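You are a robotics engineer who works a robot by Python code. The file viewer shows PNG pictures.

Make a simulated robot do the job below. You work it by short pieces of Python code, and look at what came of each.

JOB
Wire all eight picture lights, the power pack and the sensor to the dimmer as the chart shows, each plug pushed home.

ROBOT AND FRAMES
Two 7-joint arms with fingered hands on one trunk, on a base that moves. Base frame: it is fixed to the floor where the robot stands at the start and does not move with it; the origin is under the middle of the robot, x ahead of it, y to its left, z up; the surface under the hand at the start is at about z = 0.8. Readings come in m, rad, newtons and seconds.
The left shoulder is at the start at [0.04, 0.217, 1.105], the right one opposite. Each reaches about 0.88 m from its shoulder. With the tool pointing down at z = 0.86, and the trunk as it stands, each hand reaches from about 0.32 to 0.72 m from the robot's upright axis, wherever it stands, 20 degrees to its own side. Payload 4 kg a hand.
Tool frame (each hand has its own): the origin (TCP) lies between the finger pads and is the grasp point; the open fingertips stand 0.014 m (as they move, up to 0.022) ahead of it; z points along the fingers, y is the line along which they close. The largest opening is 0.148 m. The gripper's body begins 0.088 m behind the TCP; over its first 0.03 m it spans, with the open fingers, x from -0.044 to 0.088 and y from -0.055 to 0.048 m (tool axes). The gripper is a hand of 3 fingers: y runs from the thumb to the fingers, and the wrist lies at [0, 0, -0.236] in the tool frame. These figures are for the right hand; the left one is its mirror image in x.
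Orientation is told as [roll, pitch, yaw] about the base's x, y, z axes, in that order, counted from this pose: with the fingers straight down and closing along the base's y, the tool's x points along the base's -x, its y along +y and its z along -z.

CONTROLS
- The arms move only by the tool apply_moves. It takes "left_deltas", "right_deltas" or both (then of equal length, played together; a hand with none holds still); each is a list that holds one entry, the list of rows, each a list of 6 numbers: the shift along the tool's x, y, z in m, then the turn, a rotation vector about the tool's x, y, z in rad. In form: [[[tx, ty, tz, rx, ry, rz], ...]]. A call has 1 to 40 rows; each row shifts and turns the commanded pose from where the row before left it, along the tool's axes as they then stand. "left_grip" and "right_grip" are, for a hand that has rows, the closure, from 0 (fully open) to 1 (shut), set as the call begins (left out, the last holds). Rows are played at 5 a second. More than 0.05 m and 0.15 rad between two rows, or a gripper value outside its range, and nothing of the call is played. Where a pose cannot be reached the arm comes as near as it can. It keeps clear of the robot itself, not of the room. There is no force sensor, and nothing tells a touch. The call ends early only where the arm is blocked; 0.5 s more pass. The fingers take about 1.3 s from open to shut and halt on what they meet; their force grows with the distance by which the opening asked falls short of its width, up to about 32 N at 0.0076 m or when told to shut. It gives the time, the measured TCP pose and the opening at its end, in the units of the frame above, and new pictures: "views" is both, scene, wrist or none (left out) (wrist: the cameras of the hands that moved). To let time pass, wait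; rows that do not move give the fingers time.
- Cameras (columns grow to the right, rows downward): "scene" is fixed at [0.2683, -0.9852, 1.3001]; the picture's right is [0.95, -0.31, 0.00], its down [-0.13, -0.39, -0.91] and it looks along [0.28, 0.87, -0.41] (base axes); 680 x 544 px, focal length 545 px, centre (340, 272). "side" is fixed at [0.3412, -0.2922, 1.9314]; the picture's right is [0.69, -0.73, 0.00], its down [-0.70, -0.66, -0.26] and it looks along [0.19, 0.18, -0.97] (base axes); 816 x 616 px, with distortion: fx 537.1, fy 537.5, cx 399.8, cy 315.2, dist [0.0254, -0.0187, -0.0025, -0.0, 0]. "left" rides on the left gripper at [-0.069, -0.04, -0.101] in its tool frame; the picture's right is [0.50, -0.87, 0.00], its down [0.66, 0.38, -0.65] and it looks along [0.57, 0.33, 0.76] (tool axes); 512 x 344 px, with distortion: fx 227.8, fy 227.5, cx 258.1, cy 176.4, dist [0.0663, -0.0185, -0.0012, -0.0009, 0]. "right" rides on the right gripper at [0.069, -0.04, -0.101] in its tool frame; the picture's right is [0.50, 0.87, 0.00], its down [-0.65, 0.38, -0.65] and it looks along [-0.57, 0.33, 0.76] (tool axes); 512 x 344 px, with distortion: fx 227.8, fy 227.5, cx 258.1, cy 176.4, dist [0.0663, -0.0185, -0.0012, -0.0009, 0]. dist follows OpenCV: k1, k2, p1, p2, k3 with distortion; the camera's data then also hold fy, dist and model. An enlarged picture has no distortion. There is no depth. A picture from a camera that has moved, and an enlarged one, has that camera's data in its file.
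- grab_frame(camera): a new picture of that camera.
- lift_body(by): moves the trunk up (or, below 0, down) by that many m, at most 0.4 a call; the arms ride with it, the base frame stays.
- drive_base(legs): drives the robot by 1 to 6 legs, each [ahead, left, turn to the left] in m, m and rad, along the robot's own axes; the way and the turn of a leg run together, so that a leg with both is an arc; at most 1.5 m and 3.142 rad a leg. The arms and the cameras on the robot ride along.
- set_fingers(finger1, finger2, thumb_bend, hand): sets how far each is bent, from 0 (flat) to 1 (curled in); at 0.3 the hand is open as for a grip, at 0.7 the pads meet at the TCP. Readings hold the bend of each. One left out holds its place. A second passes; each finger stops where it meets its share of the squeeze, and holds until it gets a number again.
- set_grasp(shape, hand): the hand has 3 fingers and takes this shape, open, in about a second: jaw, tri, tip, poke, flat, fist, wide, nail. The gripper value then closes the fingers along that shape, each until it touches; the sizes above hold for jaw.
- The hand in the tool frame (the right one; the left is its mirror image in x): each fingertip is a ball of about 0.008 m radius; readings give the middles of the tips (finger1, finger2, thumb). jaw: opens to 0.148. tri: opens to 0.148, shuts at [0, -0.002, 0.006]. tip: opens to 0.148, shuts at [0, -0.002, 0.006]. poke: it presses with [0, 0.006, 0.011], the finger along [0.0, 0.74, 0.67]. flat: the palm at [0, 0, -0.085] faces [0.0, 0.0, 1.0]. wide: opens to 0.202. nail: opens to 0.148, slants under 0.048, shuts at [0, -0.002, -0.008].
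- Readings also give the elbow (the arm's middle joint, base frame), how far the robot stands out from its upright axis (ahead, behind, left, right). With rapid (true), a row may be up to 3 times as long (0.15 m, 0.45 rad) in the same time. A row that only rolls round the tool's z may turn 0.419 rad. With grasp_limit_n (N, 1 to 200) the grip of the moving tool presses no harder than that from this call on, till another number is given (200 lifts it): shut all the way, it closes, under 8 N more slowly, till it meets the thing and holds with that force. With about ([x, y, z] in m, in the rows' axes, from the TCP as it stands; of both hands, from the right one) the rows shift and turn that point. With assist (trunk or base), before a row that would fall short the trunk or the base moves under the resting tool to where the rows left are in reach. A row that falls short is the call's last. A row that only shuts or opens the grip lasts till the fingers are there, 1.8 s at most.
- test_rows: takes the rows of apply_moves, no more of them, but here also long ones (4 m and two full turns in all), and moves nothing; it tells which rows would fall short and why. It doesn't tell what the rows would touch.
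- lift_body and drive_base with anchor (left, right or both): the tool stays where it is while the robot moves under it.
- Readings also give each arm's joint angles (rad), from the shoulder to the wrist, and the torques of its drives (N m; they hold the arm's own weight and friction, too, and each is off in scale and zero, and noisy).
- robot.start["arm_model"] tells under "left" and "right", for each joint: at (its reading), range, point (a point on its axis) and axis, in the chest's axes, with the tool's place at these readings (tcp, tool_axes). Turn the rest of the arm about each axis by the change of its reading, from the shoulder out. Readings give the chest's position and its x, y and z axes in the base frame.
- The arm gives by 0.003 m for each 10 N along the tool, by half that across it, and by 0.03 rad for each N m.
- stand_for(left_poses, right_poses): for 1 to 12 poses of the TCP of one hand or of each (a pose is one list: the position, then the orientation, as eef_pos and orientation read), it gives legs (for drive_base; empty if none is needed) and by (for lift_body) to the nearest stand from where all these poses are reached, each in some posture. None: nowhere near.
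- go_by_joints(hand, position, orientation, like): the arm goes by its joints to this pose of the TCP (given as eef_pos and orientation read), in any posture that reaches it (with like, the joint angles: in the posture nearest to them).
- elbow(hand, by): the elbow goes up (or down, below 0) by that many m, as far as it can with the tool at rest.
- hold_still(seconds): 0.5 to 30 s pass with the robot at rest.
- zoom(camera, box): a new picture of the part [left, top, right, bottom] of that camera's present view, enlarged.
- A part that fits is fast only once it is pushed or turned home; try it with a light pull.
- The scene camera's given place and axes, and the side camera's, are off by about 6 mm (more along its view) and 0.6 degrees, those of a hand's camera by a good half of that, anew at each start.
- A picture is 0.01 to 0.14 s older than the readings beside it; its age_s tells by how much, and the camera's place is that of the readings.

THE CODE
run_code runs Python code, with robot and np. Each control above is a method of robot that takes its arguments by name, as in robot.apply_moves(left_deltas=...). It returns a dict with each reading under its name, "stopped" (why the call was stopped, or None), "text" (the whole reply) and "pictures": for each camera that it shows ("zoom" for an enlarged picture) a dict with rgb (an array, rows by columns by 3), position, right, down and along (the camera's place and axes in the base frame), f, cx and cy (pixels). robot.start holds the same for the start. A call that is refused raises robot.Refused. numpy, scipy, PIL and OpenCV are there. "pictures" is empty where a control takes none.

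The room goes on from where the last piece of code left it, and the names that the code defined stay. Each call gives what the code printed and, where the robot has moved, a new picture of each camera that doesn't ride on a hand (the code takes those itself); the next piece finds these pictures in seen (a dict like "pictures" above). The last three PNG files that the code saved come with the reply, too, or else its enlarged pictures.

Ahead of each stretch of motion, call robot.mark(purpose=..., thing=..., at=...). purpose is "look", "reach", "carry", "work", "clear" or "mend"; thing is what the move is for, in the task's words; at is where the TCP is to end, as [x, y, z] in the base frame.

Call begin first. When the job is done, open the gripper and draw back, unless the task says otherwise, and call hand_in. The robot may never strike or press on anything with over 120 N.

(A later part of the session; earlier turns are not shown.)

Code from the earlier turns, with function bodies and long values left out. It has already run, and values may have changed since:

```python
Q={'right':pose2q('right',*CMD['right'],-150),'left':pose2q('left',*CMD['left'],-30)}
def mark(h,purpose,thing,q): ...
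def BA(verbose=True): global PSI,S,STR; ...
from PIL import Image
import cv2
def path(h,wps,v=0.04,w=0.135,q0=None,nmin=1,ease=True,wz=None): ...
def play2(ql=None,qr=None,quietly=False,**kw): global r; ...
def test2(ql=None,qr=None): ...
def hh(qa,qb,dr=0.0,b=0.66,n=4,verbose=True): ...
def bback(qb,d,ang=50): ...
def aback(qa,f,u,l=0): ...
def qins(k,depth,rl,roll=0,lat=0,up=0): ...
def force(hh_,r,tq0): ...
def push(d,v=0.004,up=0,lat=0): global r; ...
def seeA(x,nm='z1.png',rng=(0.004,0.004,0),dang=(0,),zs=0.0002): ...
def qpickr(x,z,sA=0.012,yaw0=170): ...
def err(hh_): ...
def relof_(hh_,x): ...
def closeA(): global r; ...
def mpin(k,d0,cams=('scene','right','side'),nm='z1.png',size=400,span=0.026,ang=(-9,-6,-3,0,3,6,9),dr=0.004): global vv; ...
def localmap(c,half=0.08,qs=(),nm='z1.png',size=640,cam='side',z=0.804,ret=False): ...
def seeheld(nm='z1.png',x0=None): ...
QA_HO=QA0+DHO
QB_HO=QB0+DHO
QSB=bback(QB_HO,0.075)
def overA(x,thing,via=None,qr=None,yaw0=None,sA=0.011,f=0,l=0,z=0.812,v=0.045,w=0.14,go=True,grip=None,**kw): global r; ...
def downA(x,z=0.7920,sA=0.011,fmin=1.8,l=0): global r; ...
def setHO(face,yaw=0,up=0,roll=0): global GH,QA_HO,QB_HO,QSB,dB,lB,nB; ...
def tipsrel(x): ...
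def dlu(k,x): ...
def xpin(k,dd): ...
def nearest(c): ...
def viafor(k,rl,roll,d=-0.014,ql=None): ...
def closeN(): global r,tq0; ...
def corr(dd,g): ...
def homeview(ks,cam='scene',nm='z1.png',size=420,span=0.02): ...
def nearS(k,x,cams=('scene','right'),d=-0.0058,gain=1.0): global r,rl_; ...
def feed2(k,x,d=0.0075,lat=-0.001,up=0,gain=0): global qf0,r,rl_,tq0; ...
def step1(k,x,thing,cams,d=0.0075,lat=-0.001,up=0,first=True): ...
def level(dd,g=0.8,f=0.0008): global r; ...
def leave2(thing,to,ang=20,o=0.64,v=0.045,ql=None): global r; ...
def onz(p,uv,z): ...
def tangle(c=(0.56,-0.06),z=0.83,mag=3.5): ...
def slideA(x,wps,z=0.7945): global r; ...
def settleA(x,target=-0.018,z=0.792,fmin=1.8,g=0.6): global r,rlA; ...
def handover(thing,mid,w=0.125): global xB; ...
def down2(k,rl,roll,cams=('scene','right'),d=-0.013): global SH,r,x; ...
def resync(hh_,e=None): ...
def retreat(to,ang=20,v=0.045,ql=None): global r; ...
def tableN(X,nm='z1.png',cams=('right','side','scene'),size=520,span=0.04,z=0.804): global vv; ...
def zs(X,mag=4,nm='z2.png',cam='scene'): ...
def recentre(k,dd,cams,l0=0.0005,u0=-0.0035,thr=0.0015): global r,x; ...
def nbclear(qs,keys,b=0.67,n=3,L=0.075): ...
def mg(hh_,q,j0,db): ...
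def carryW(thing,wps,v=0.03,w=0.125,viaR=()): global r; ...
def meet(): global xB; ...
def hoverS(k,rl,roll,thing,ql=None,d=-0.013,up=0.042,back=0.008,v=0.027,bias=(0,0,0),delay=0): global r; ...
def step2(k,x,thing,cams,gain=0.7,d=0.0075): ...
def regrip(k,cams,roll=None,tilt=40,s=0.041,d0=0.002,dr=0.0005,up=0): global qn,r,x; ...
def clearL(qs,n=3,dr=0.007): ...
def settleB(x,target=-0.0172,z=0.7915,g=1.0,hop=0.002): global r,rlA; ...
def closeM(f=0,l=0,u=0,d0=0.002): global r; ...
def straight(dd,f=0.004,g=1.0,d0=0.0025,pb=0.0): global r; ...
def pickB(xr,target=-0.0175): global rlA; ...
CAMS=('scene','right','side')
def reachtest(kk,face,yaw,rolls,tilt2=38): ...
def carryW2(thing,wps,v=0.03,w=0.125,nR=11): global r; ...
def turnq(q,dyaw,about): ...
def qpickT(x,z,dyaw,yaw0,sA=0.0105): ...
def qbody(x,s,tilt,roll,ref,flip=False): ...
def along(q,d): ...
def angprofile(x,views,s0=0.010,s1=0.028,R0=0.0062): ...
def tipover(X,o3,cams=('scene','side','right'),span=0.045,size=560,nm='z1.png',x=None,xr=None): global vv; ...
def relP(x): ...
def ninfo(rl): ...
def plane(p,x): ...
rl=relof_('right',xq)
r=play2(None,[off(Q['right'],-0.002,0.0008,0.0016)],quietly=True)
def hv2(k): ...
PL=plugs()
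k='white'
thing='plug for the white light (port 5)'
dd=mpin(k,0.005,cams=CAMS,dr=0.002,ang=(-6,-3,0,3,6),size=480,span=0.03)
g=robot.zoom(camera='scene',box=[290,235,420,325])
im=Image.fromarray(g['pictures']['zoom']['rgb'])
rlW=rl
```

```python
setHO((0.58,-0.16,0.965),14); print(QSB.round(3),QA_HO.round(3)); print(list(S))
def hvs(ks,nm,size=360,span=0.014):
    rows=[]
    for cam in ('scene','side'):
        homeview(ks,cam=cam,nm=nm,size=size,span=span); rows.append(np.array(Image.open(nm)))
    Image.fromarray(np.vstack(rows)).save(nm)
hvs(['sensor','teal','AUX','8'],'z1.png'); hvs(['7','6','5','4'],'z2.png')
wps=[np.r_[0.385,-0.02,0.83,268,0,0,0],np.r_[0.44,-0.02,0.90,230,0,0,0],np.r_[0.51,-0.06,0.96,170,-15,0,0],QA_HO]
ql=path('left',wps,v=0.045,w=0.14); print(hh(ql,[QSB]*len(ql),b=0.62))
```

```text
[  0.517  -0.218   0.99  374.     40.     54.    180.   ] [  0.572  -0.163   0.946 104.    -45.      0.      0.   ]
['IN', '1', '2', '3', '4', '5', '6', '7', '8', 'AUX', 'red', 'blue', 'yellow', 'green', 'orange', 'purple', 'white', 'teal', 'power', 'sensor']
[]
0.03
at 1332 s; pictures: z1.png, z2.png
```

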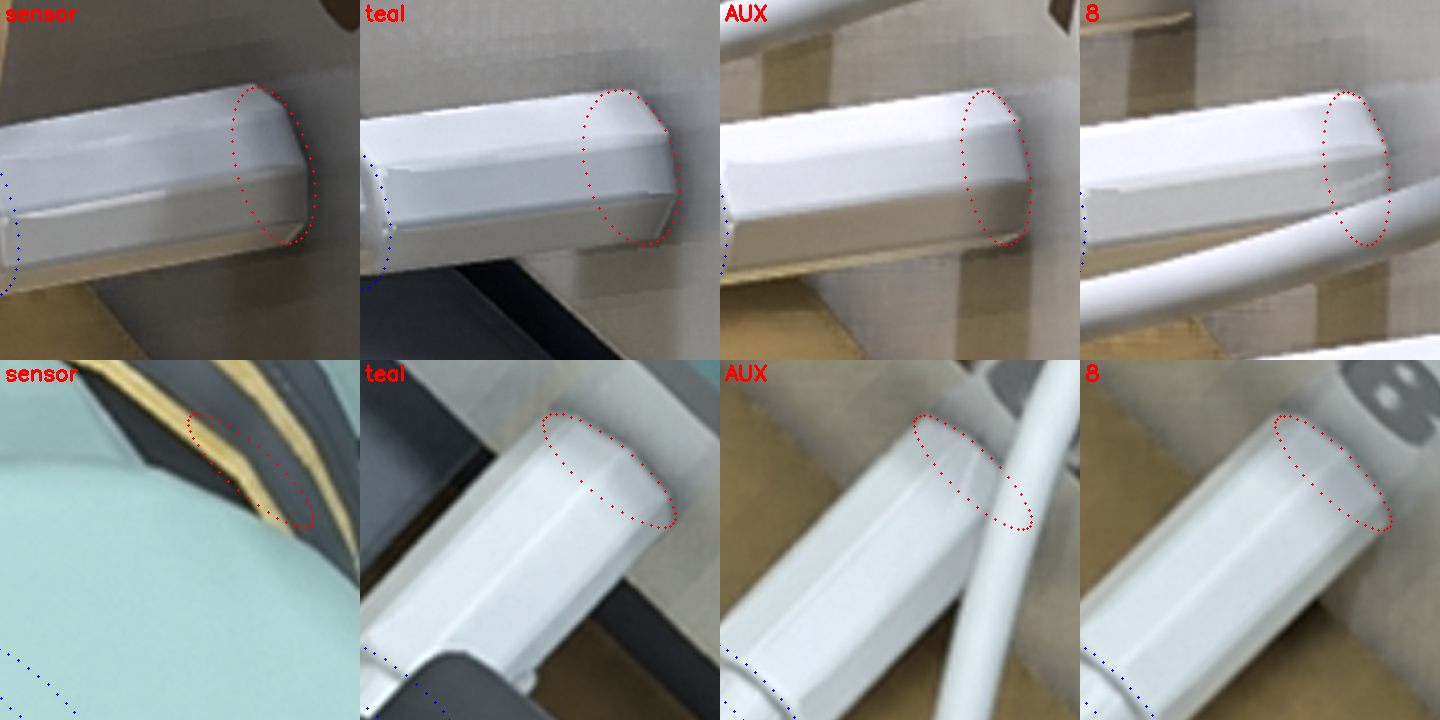

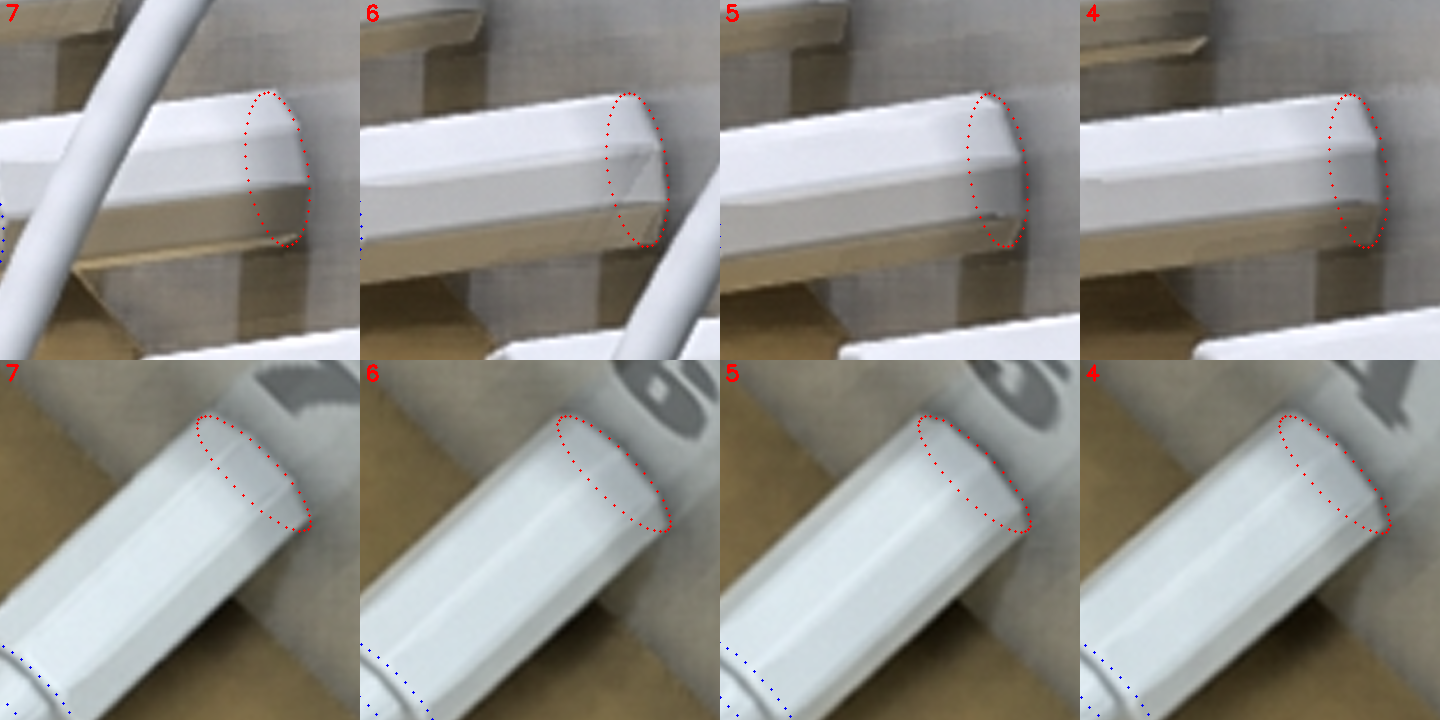

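```python
print(leave2(thing,QSB,o=0.635,v=0.045,ang=30)); hvs(['white','sensor','teal','purple'],'z2.png')
g=robot.grab_frame(camera='left')['pictures']['left']; Image.fromarray(cv2.resize(g['rgb'],None,fx=2,fy=2,interpolation=cv2.INTER_CUBIC)).save('z1.png')
```

```text
pull [-5.4 -2.  -0.7]
True
at 1337 s; pictures: scene, side, z2.png, z1.png
```

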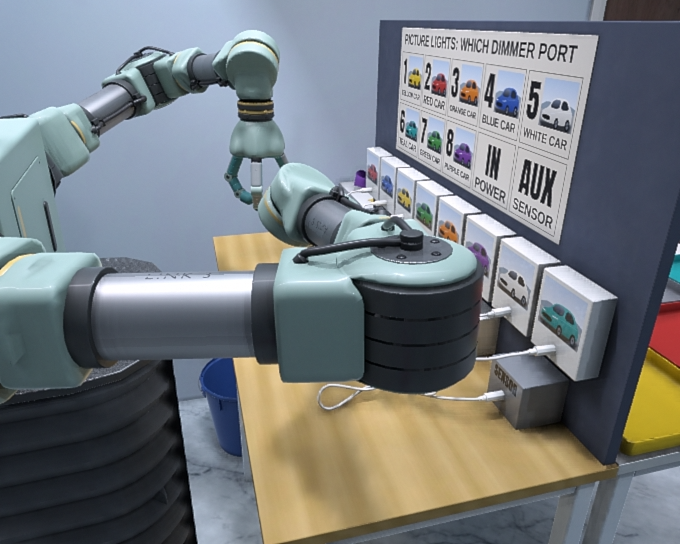

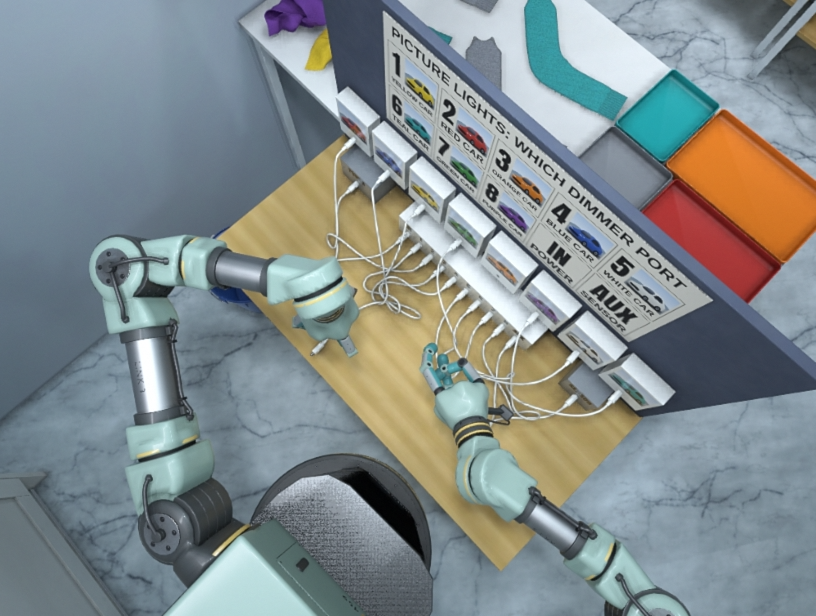

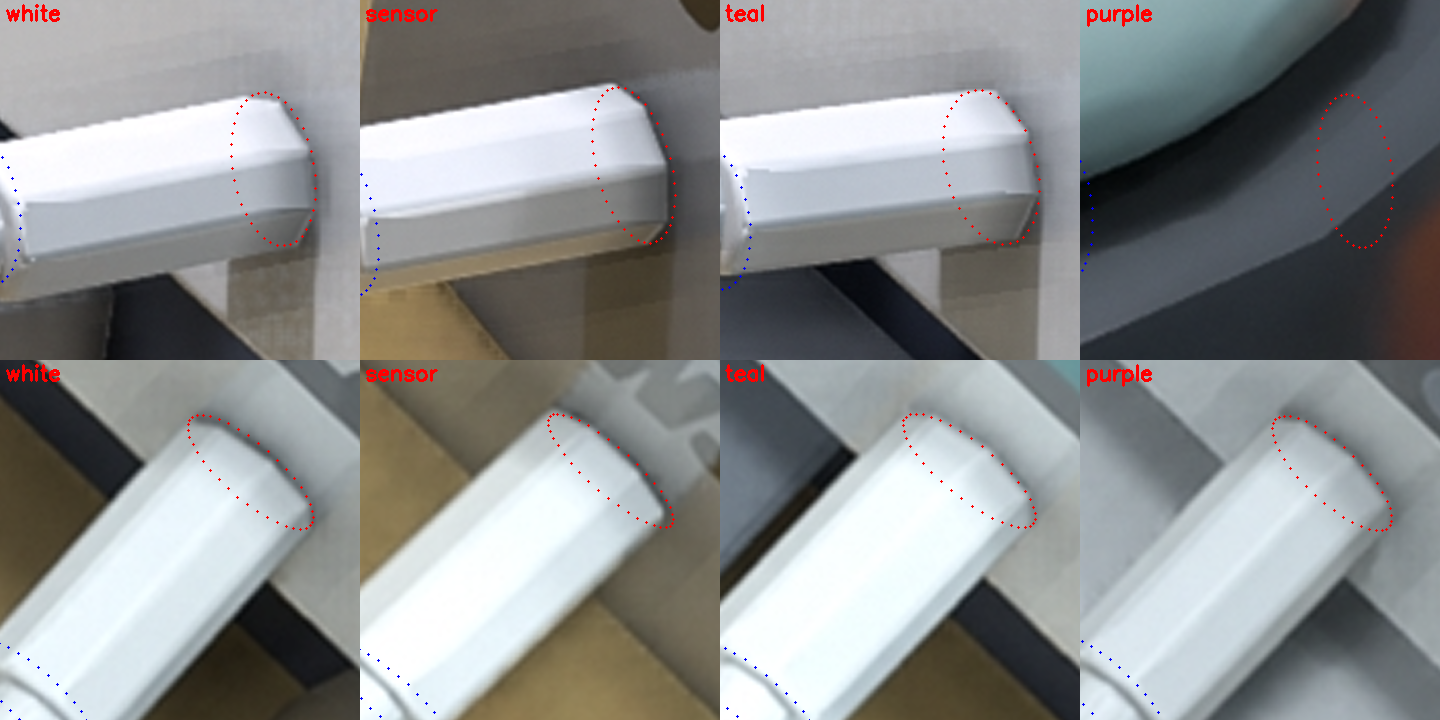

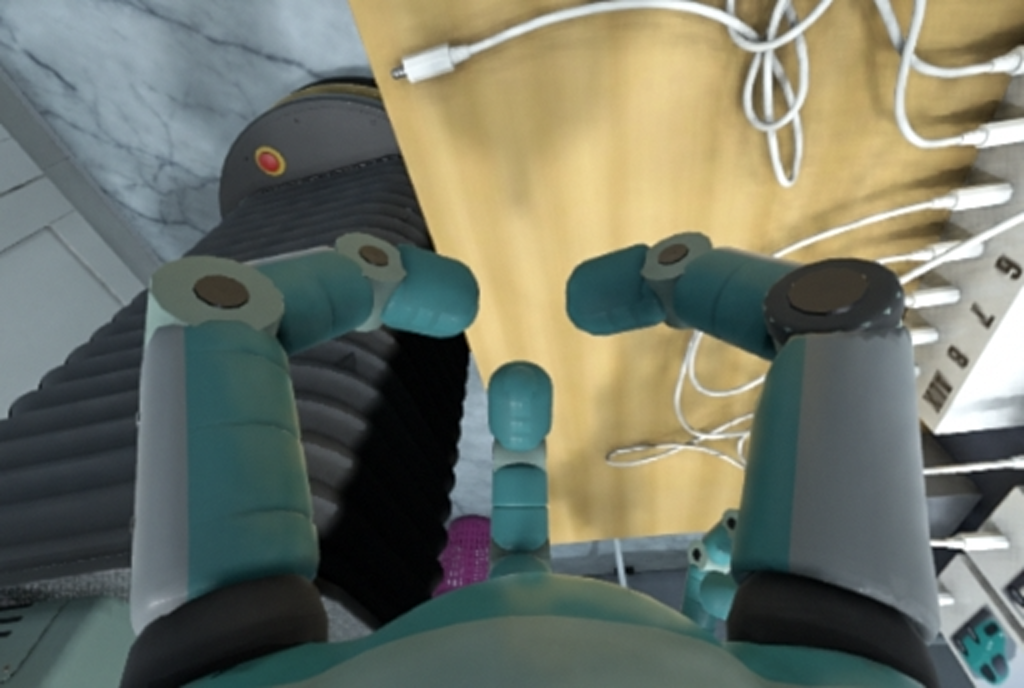

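```python
k='orange'; thing='plug for the orange light (port 3)'
x=PL[3].copy(); x[3]=179.9; xs=seeA(x+[0.002,0.001,0,0,0],rng=(0.008,0.008,0),dang=(-8,-4,0,4,8),nm='z2.png'); print(x,xs)
q1=qpickr(xs,0.792,0.0105,270); print(q1); localmap(x[:2]+[0.02,0],half=0.06,qs=[qpickr(x,0.792,0.0105,270)])
print(overA(x,thing,yaw0=270,z=0.808,v=0.04,go=False)); print(test2(path('left',[q1+np.r_[0,0,0.05,0,0,0,0],q1]),None))
```

```text
[  0.3629  -0.0124   0.8067 179.9     -0.0052] [  0.3636  -0.011    0.8067 180.318   -0.0044]
[  0.381   -0.0221   0.792  270.318    0.       0.       0.    ]
11 clear 0.03 every row is in reach
None
every row is in reach
at 1337 s; pictures: scene, side, z2.png, z1.png
```

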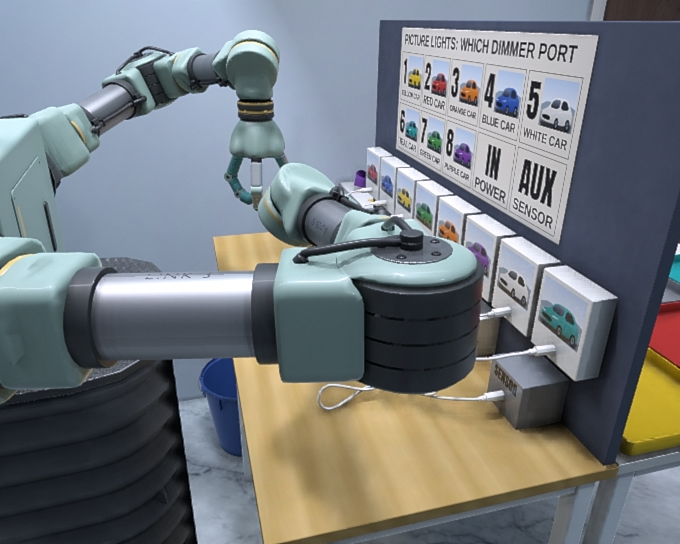

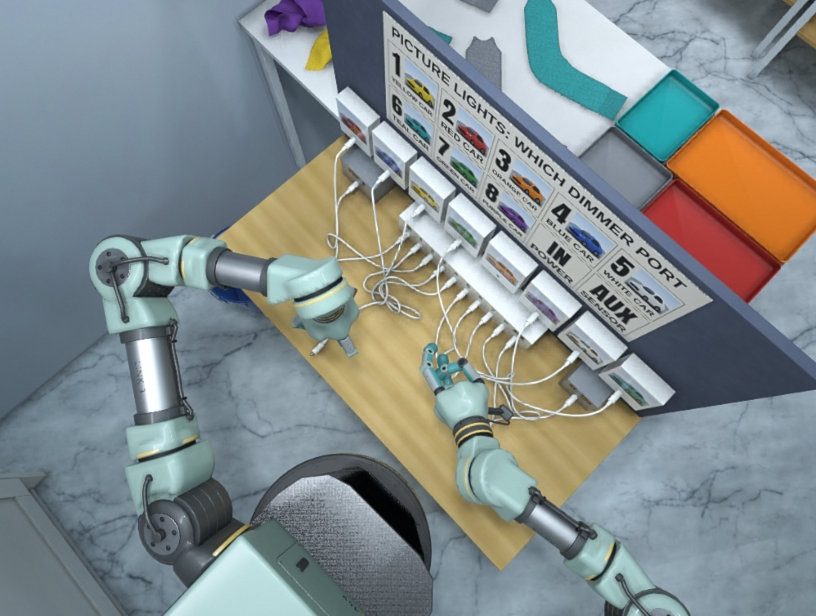

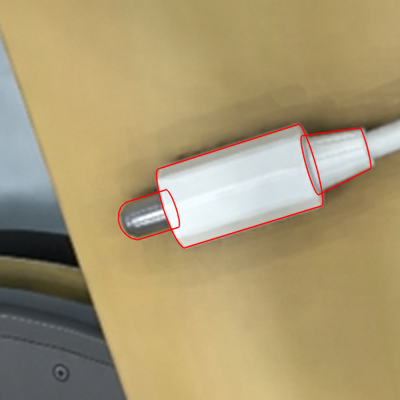

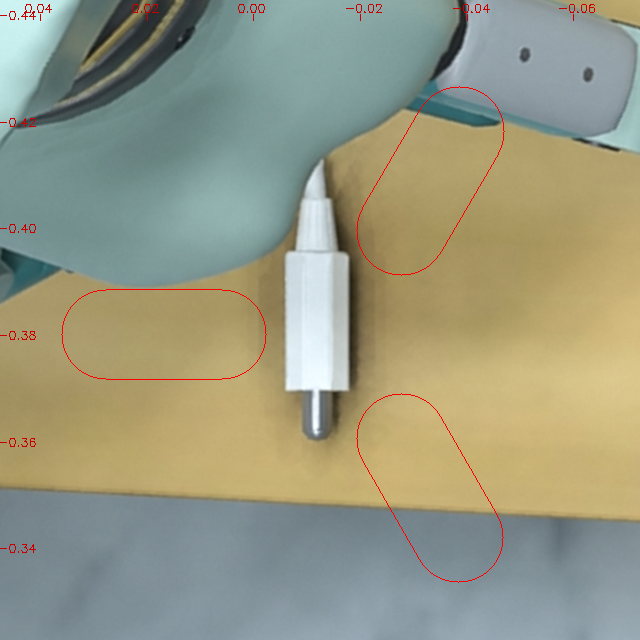

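```python
x=xs-np.r_[0.001,0.001,0,0,0]; xr=overA(x,thing,yaw0=270,z=0.808,v=0.04)
if xr is not None: a=relof_('left',xr); print((a[0]*1000).round(1),a[1].round(3),err('left')*1000,r['left_joint angles'])
```

```text
11 clear 0.03 every row is in reach
seen [  0.3632  -0.0122   0.8067 180.3592  -0.0021] shift [ 0.0006 -0.0003  0.      0.0411  0.0023]
[-16.6  -0.8  10.9] [-1.     0.001  0.005] [-3.849  3.591  3.5    0.     0.     0.     0.   ] [1.466, 1.232, -1.628, 2.269, -2.257, 1.784, 2.066]
at 1339 s; pictures: scene, side, z1.png
```

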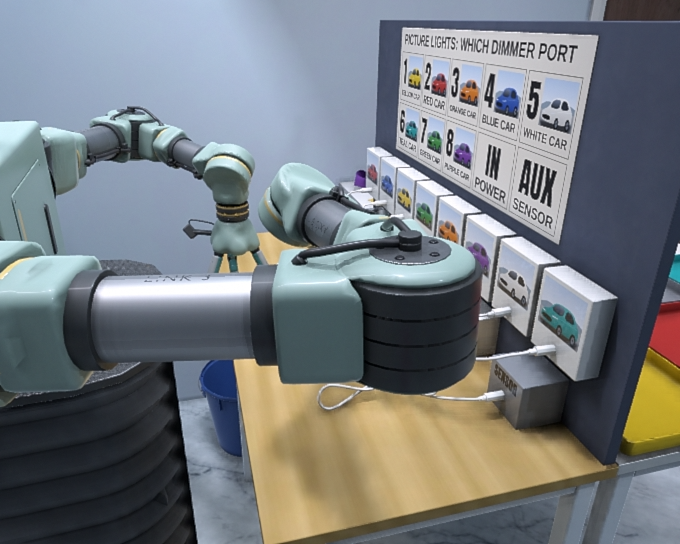

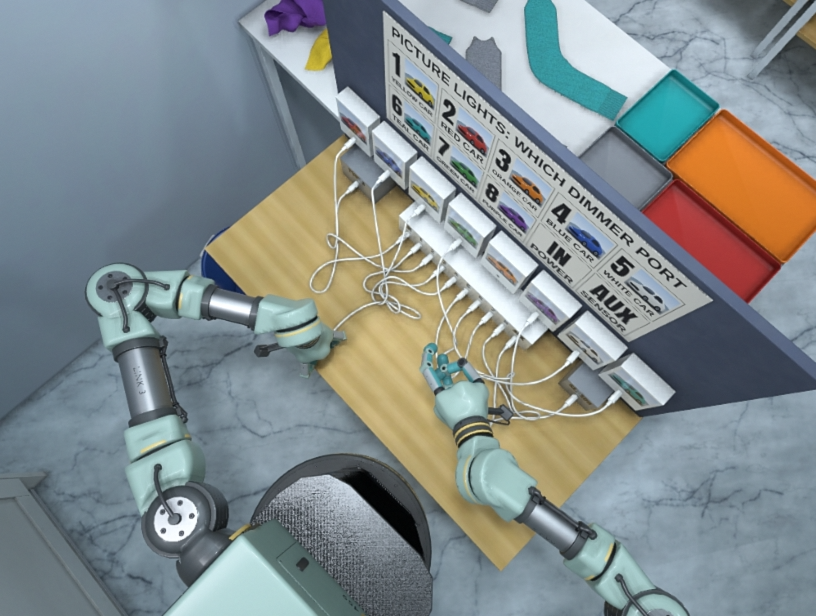

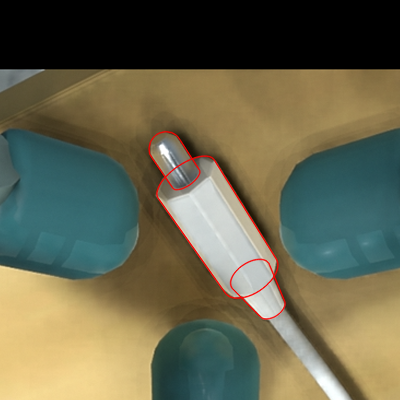

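```python
xr=downA(xr,z=0.7900,sA=0.0105); a=relof_('left',xr); Image.open('z1.png').copy().save('z2.png')
if -0.0185<a[0][0]<-0.0158 and abs(a[0][1]+0.004)<0.002 and abs(a[1][1])<0.06: rlA=closeA(); ok=True
else: ok=False
print(ok)
```

```text
z 0.79 F [-0.7  0.6 -3. ] tcp z 0.7989
ball in tool [-17.9  -3.9  -7.7] [-1.    -0.006  0.003]
1341.3 [[-0.0125, 0.0087, -0.0087], [0.014, 0.008, -0.008], [0.0002, -0.0157, -0.0075]]
held: score 34 ball [-14.7  -1.3  -5.9] yaw 8.2 pitch -2.1 [[-0.0126, 0.007, -0.0089], [0.0117, 0.0063, -0.0093], [0.0002, -0.0157, -0.0075]]
True
at 1342 s; pictures: scene, side, z2.png, z1.png
```

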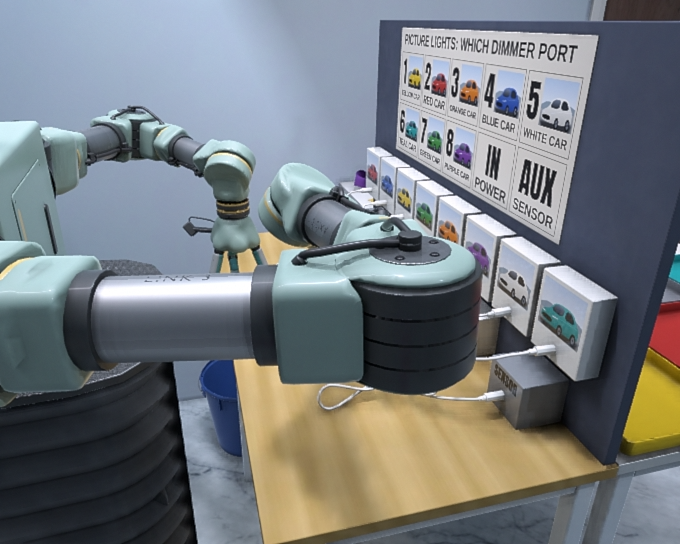

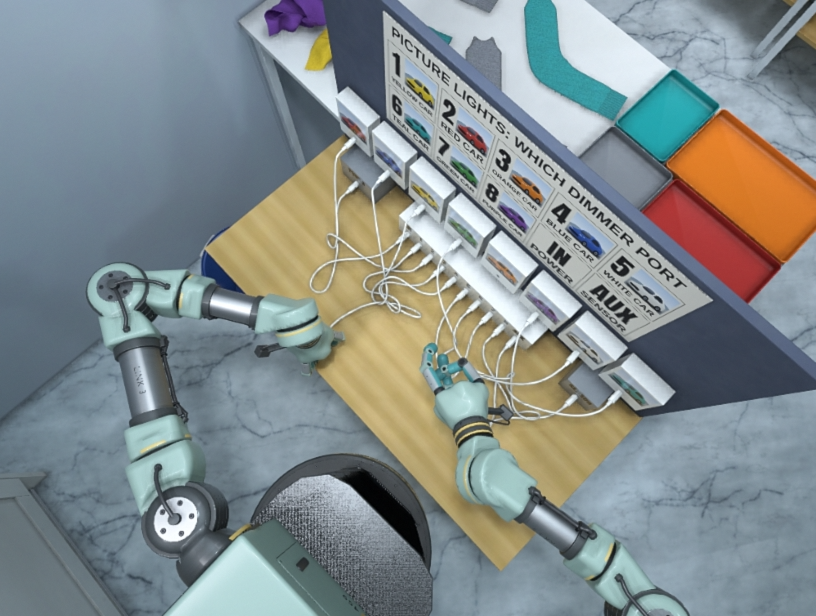

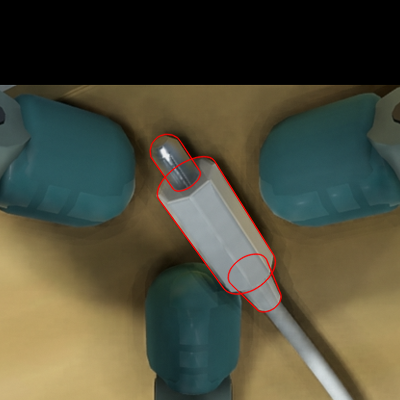

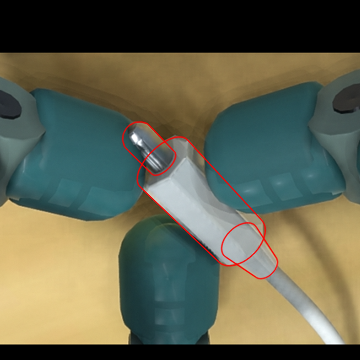

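```python
w=[np.r_[0.385,0.06,0.828,246,0,0,0],np.r_[0.392,0.165,0.835,216,0,0,0]]
ql=path('left',w,v=0.022,w=0.11); t=test2(ql,None); print(len(ql),t[:200])
if 'every row' in t:
    tq=np.array(r['left_joint torques']); mark('left','carry',thing,QA_HO); r=play2(ql,None); rlA=seeheld(nm='z2.png')
    g=robot.zoom(camera='side',box=[270,200,470,350]); Image.fromarray(g['pictures']['zoom']['rgb']).resize((1224,918),Image.BICUBIC).save('z1.png')
```

```text
10 every row is in reach
left t 1345.1 rows 10 err [-3.6  4.1  3.8] [ 5. -7. -4.] q [ 1.58  1.5  -1.64  1.85 -2.17  1.83  0.41] [0.72, 0.72, 0.59]
held: score 30 ball [-14.5  -1.4  -5.8] yaw 8.2 pitch -2.0 [[-0.0126, 0.007, -0.0089], [0.0117, 0.0063, -0.0093], [0.0005, -0.0167, -0.0095]]
at 1345 s; pictures: scene, side, z2.png, z1.png
```

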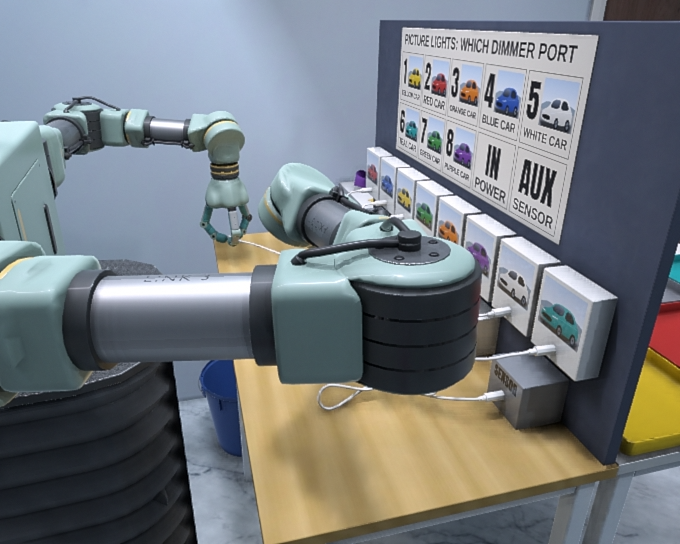

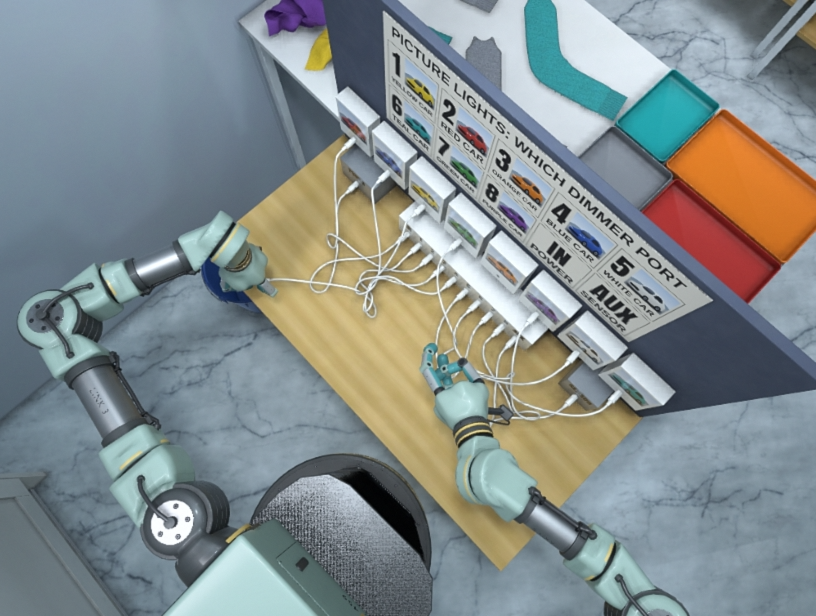

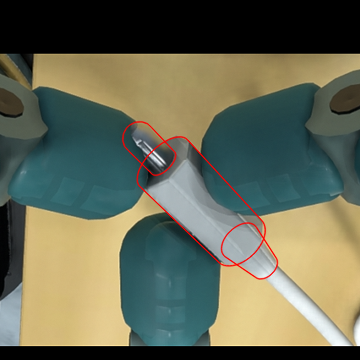

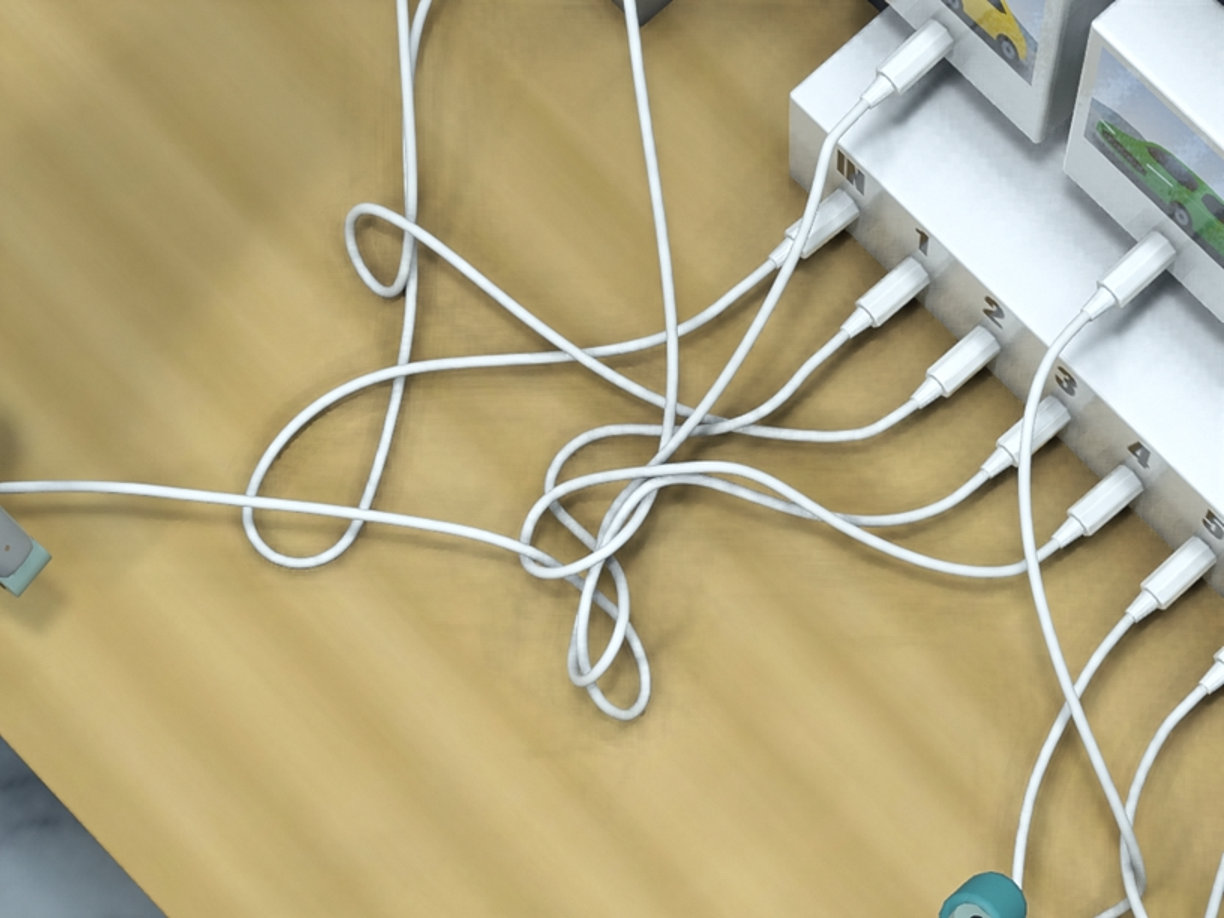

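```python
ql=path('left',[np.r_[0.372,0.222,0.84,208,0,0,0]],v=0.016,w=0.11); t=test2(ql,None); print(len(ql),t[:200])
if 'every row' in t:
    r=play2(ql,None); rlA=seeheld(nm='z2.png'); print(force('left',r,tq))
    g=robot.zoom(camera='side',box=[250,200,470,365]); Image.fromarray(g['pictures']['zoom']['rgb']).resize((1224,918),Image.BICUBIC).save('z1.png')
```

```text
5 every row is in reach
left t 1346.7 rows 5 err [-4.2  5.9  5.5] [ 2. -9. -6.] q [ 1.57  1.58 -1.62  1.74 -2.18  1.85  0.07] [0.72, 0.72, 0.59]
held: score 28 ball [-14.4  -1.5  -5.8] yaw 8.3 pitch -2.1 [[-0.0126, 0.007, -0.0089], [0.0117, 0.0063, -0.0093], [0.0005, -0.0167, -0.0095]]
[ 1.8  0.4 -8.8]
at 1347 s; pictures: scene, side, z2.png, z1.png
```

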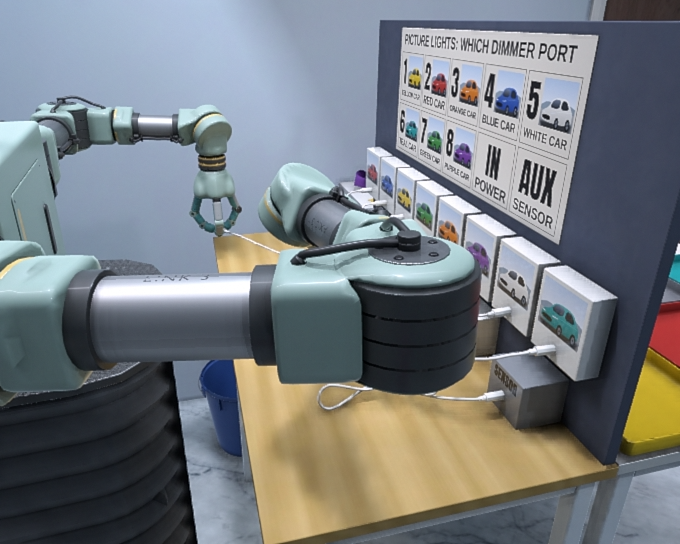

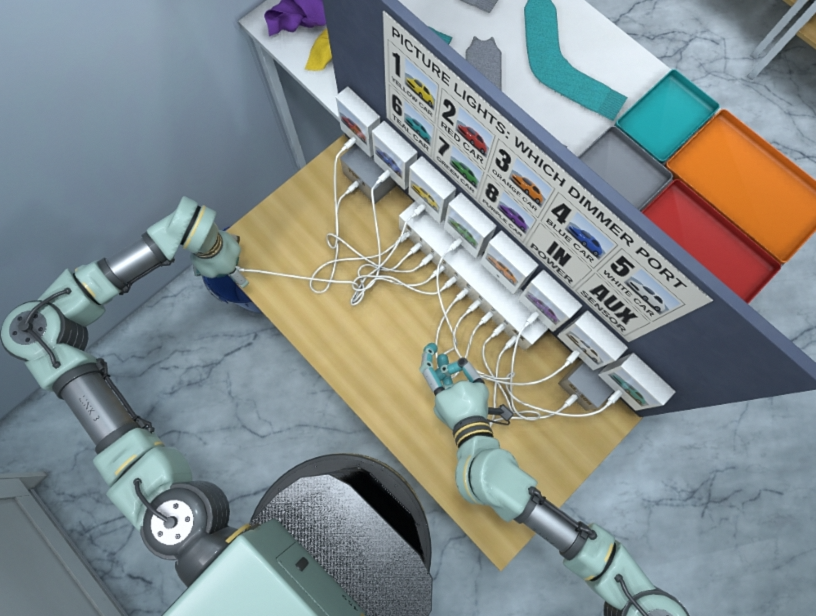

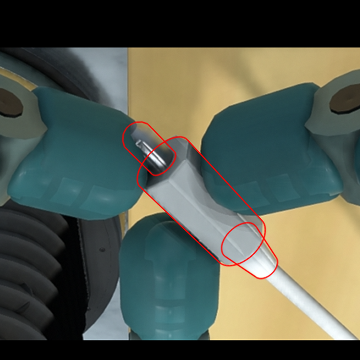

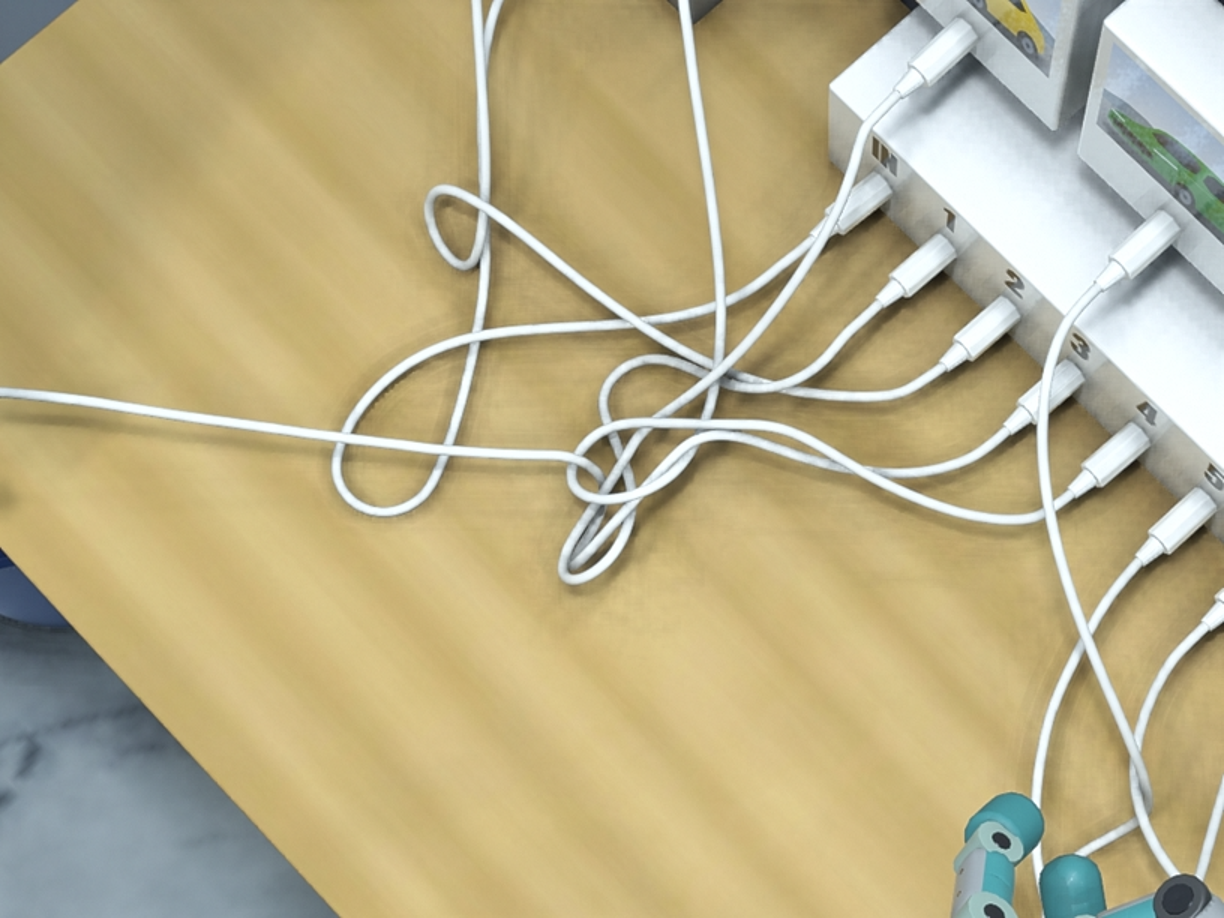

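```python
wps=[np.r_[0.415,0.15,0.925,196,0,0,0],np.r_[0.465,0.035,0.995,166,-10,0,0],np.r_[0.52,-0.08,0.985,132,-29,0,0]]
print(carryW(thing,wps,v=0.028,w=0.115)); rlA=seeheld()
```

```text
22 clear 0.03 every row is in reach
1351.6 [[-0.0126, 0.007, -0.0089], [0.0117, 0.0063, -0.0093], [0.0005, -0.0167, -0.0095]]
True
held: score 25 ball [-13.8  -2.   -5.8] yaw 7.1 pitch -3.7 [[-0.0126, 0.007, -0.0089], [0.0117, 0.0063, -0.0093], [0.0005, -0.0167, -0.0095]]
at 1352 s; pictures: scene, side, z1.png
```

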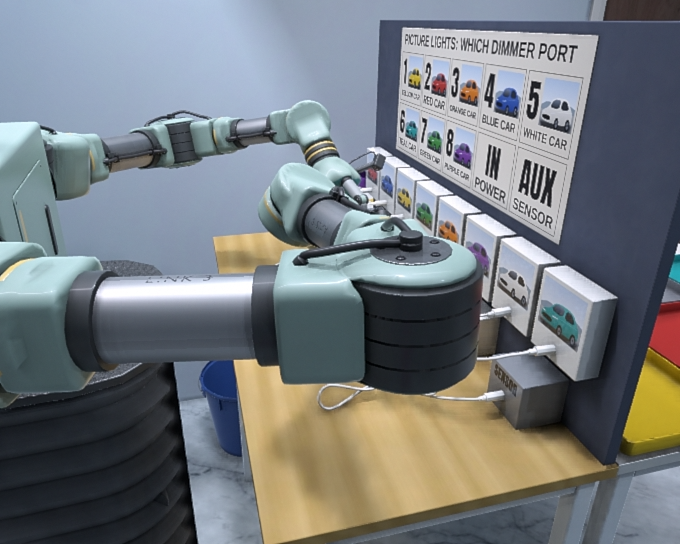

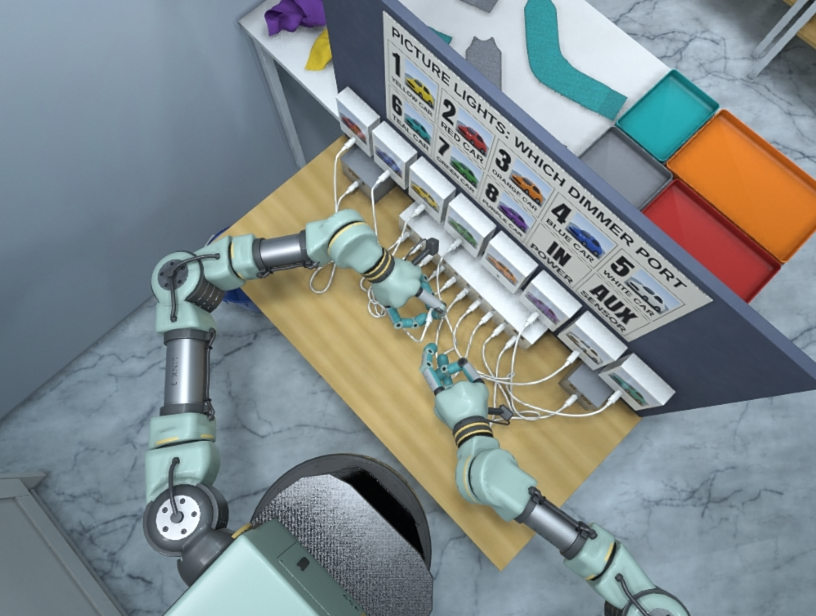

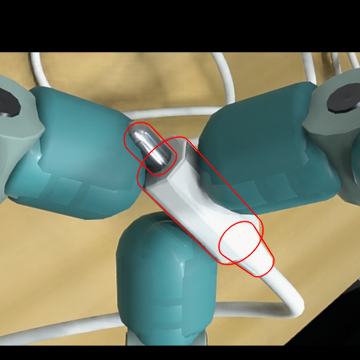

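```python
g=robot.grab_frame(camera='right')['pictures']['right']; Image.fromarray(cv2.resize(g['rgb'],None,fx=2.4,fy=2.4,interpolation=cv2.INTER_CUBIC)).save('z1.png')
g=robot.zoom(camera='side',box=[340,255,480,360]); Image.fromarray(g['pictures']['zoom']['rgb']).resize((1224,918),Image.BICUBIC).save('z2.png')
```

```text
at 1352 s; pictures: z1.png, z2.png
```

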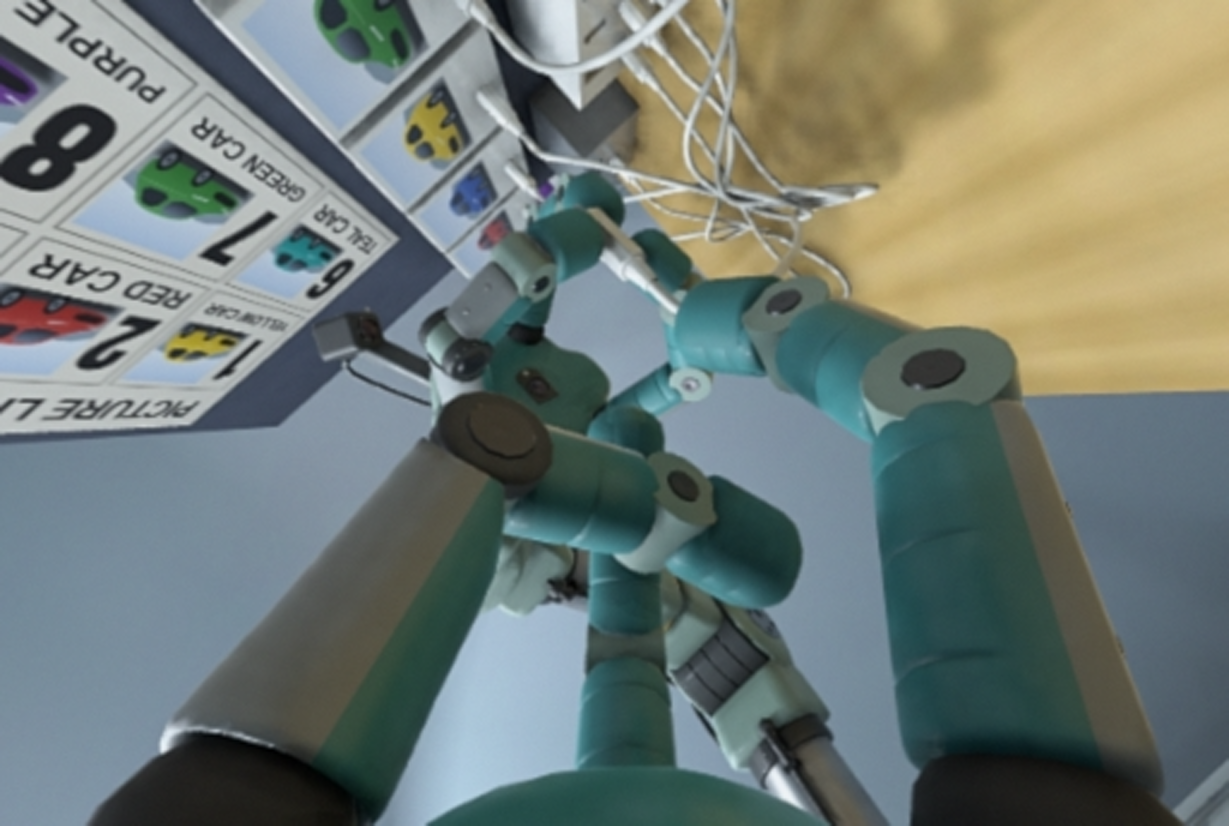

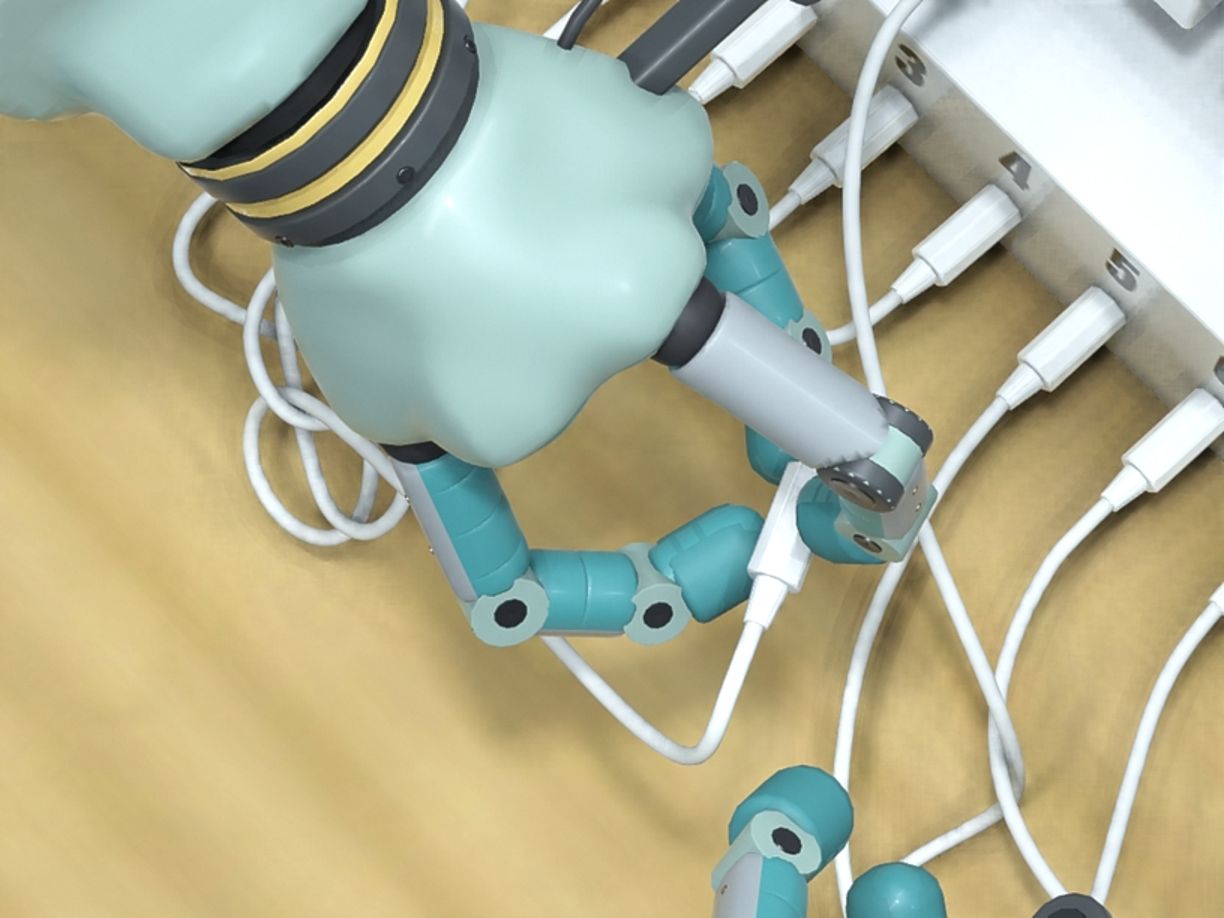

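```python
print(meet())
```

```text
plug [ 0.584  -0.1539  0.965  22.1136  1.6227] score 88 in left [-14.1  -1.8  -7.1] [-0.99  0.11 -0.08]
[(('frT', 'fT-1'), np.float64(1.2)), (('fr0', 'fT-1'), np.float64(2.4)), (('frT', 'fT1'), np.float64(2.9)), (('fr0', 'fT1'), np.float64(4.4))]
[  0.557  -0.164   0.965 378.967  44.017  53.897 180.   ] every row is in reach
plug [ 0.5847 -0.1538  0.9641 21.2641  2.0052] score 77 in left [-14.7  -1.6  -6.4] [-0.99  0.11 -0.06]
pinch point: sB, n, lateral mm [19.2 -0.4 -2.1]
True
at 1354 s; pictures: scene, side, z2.png, z1.png
```

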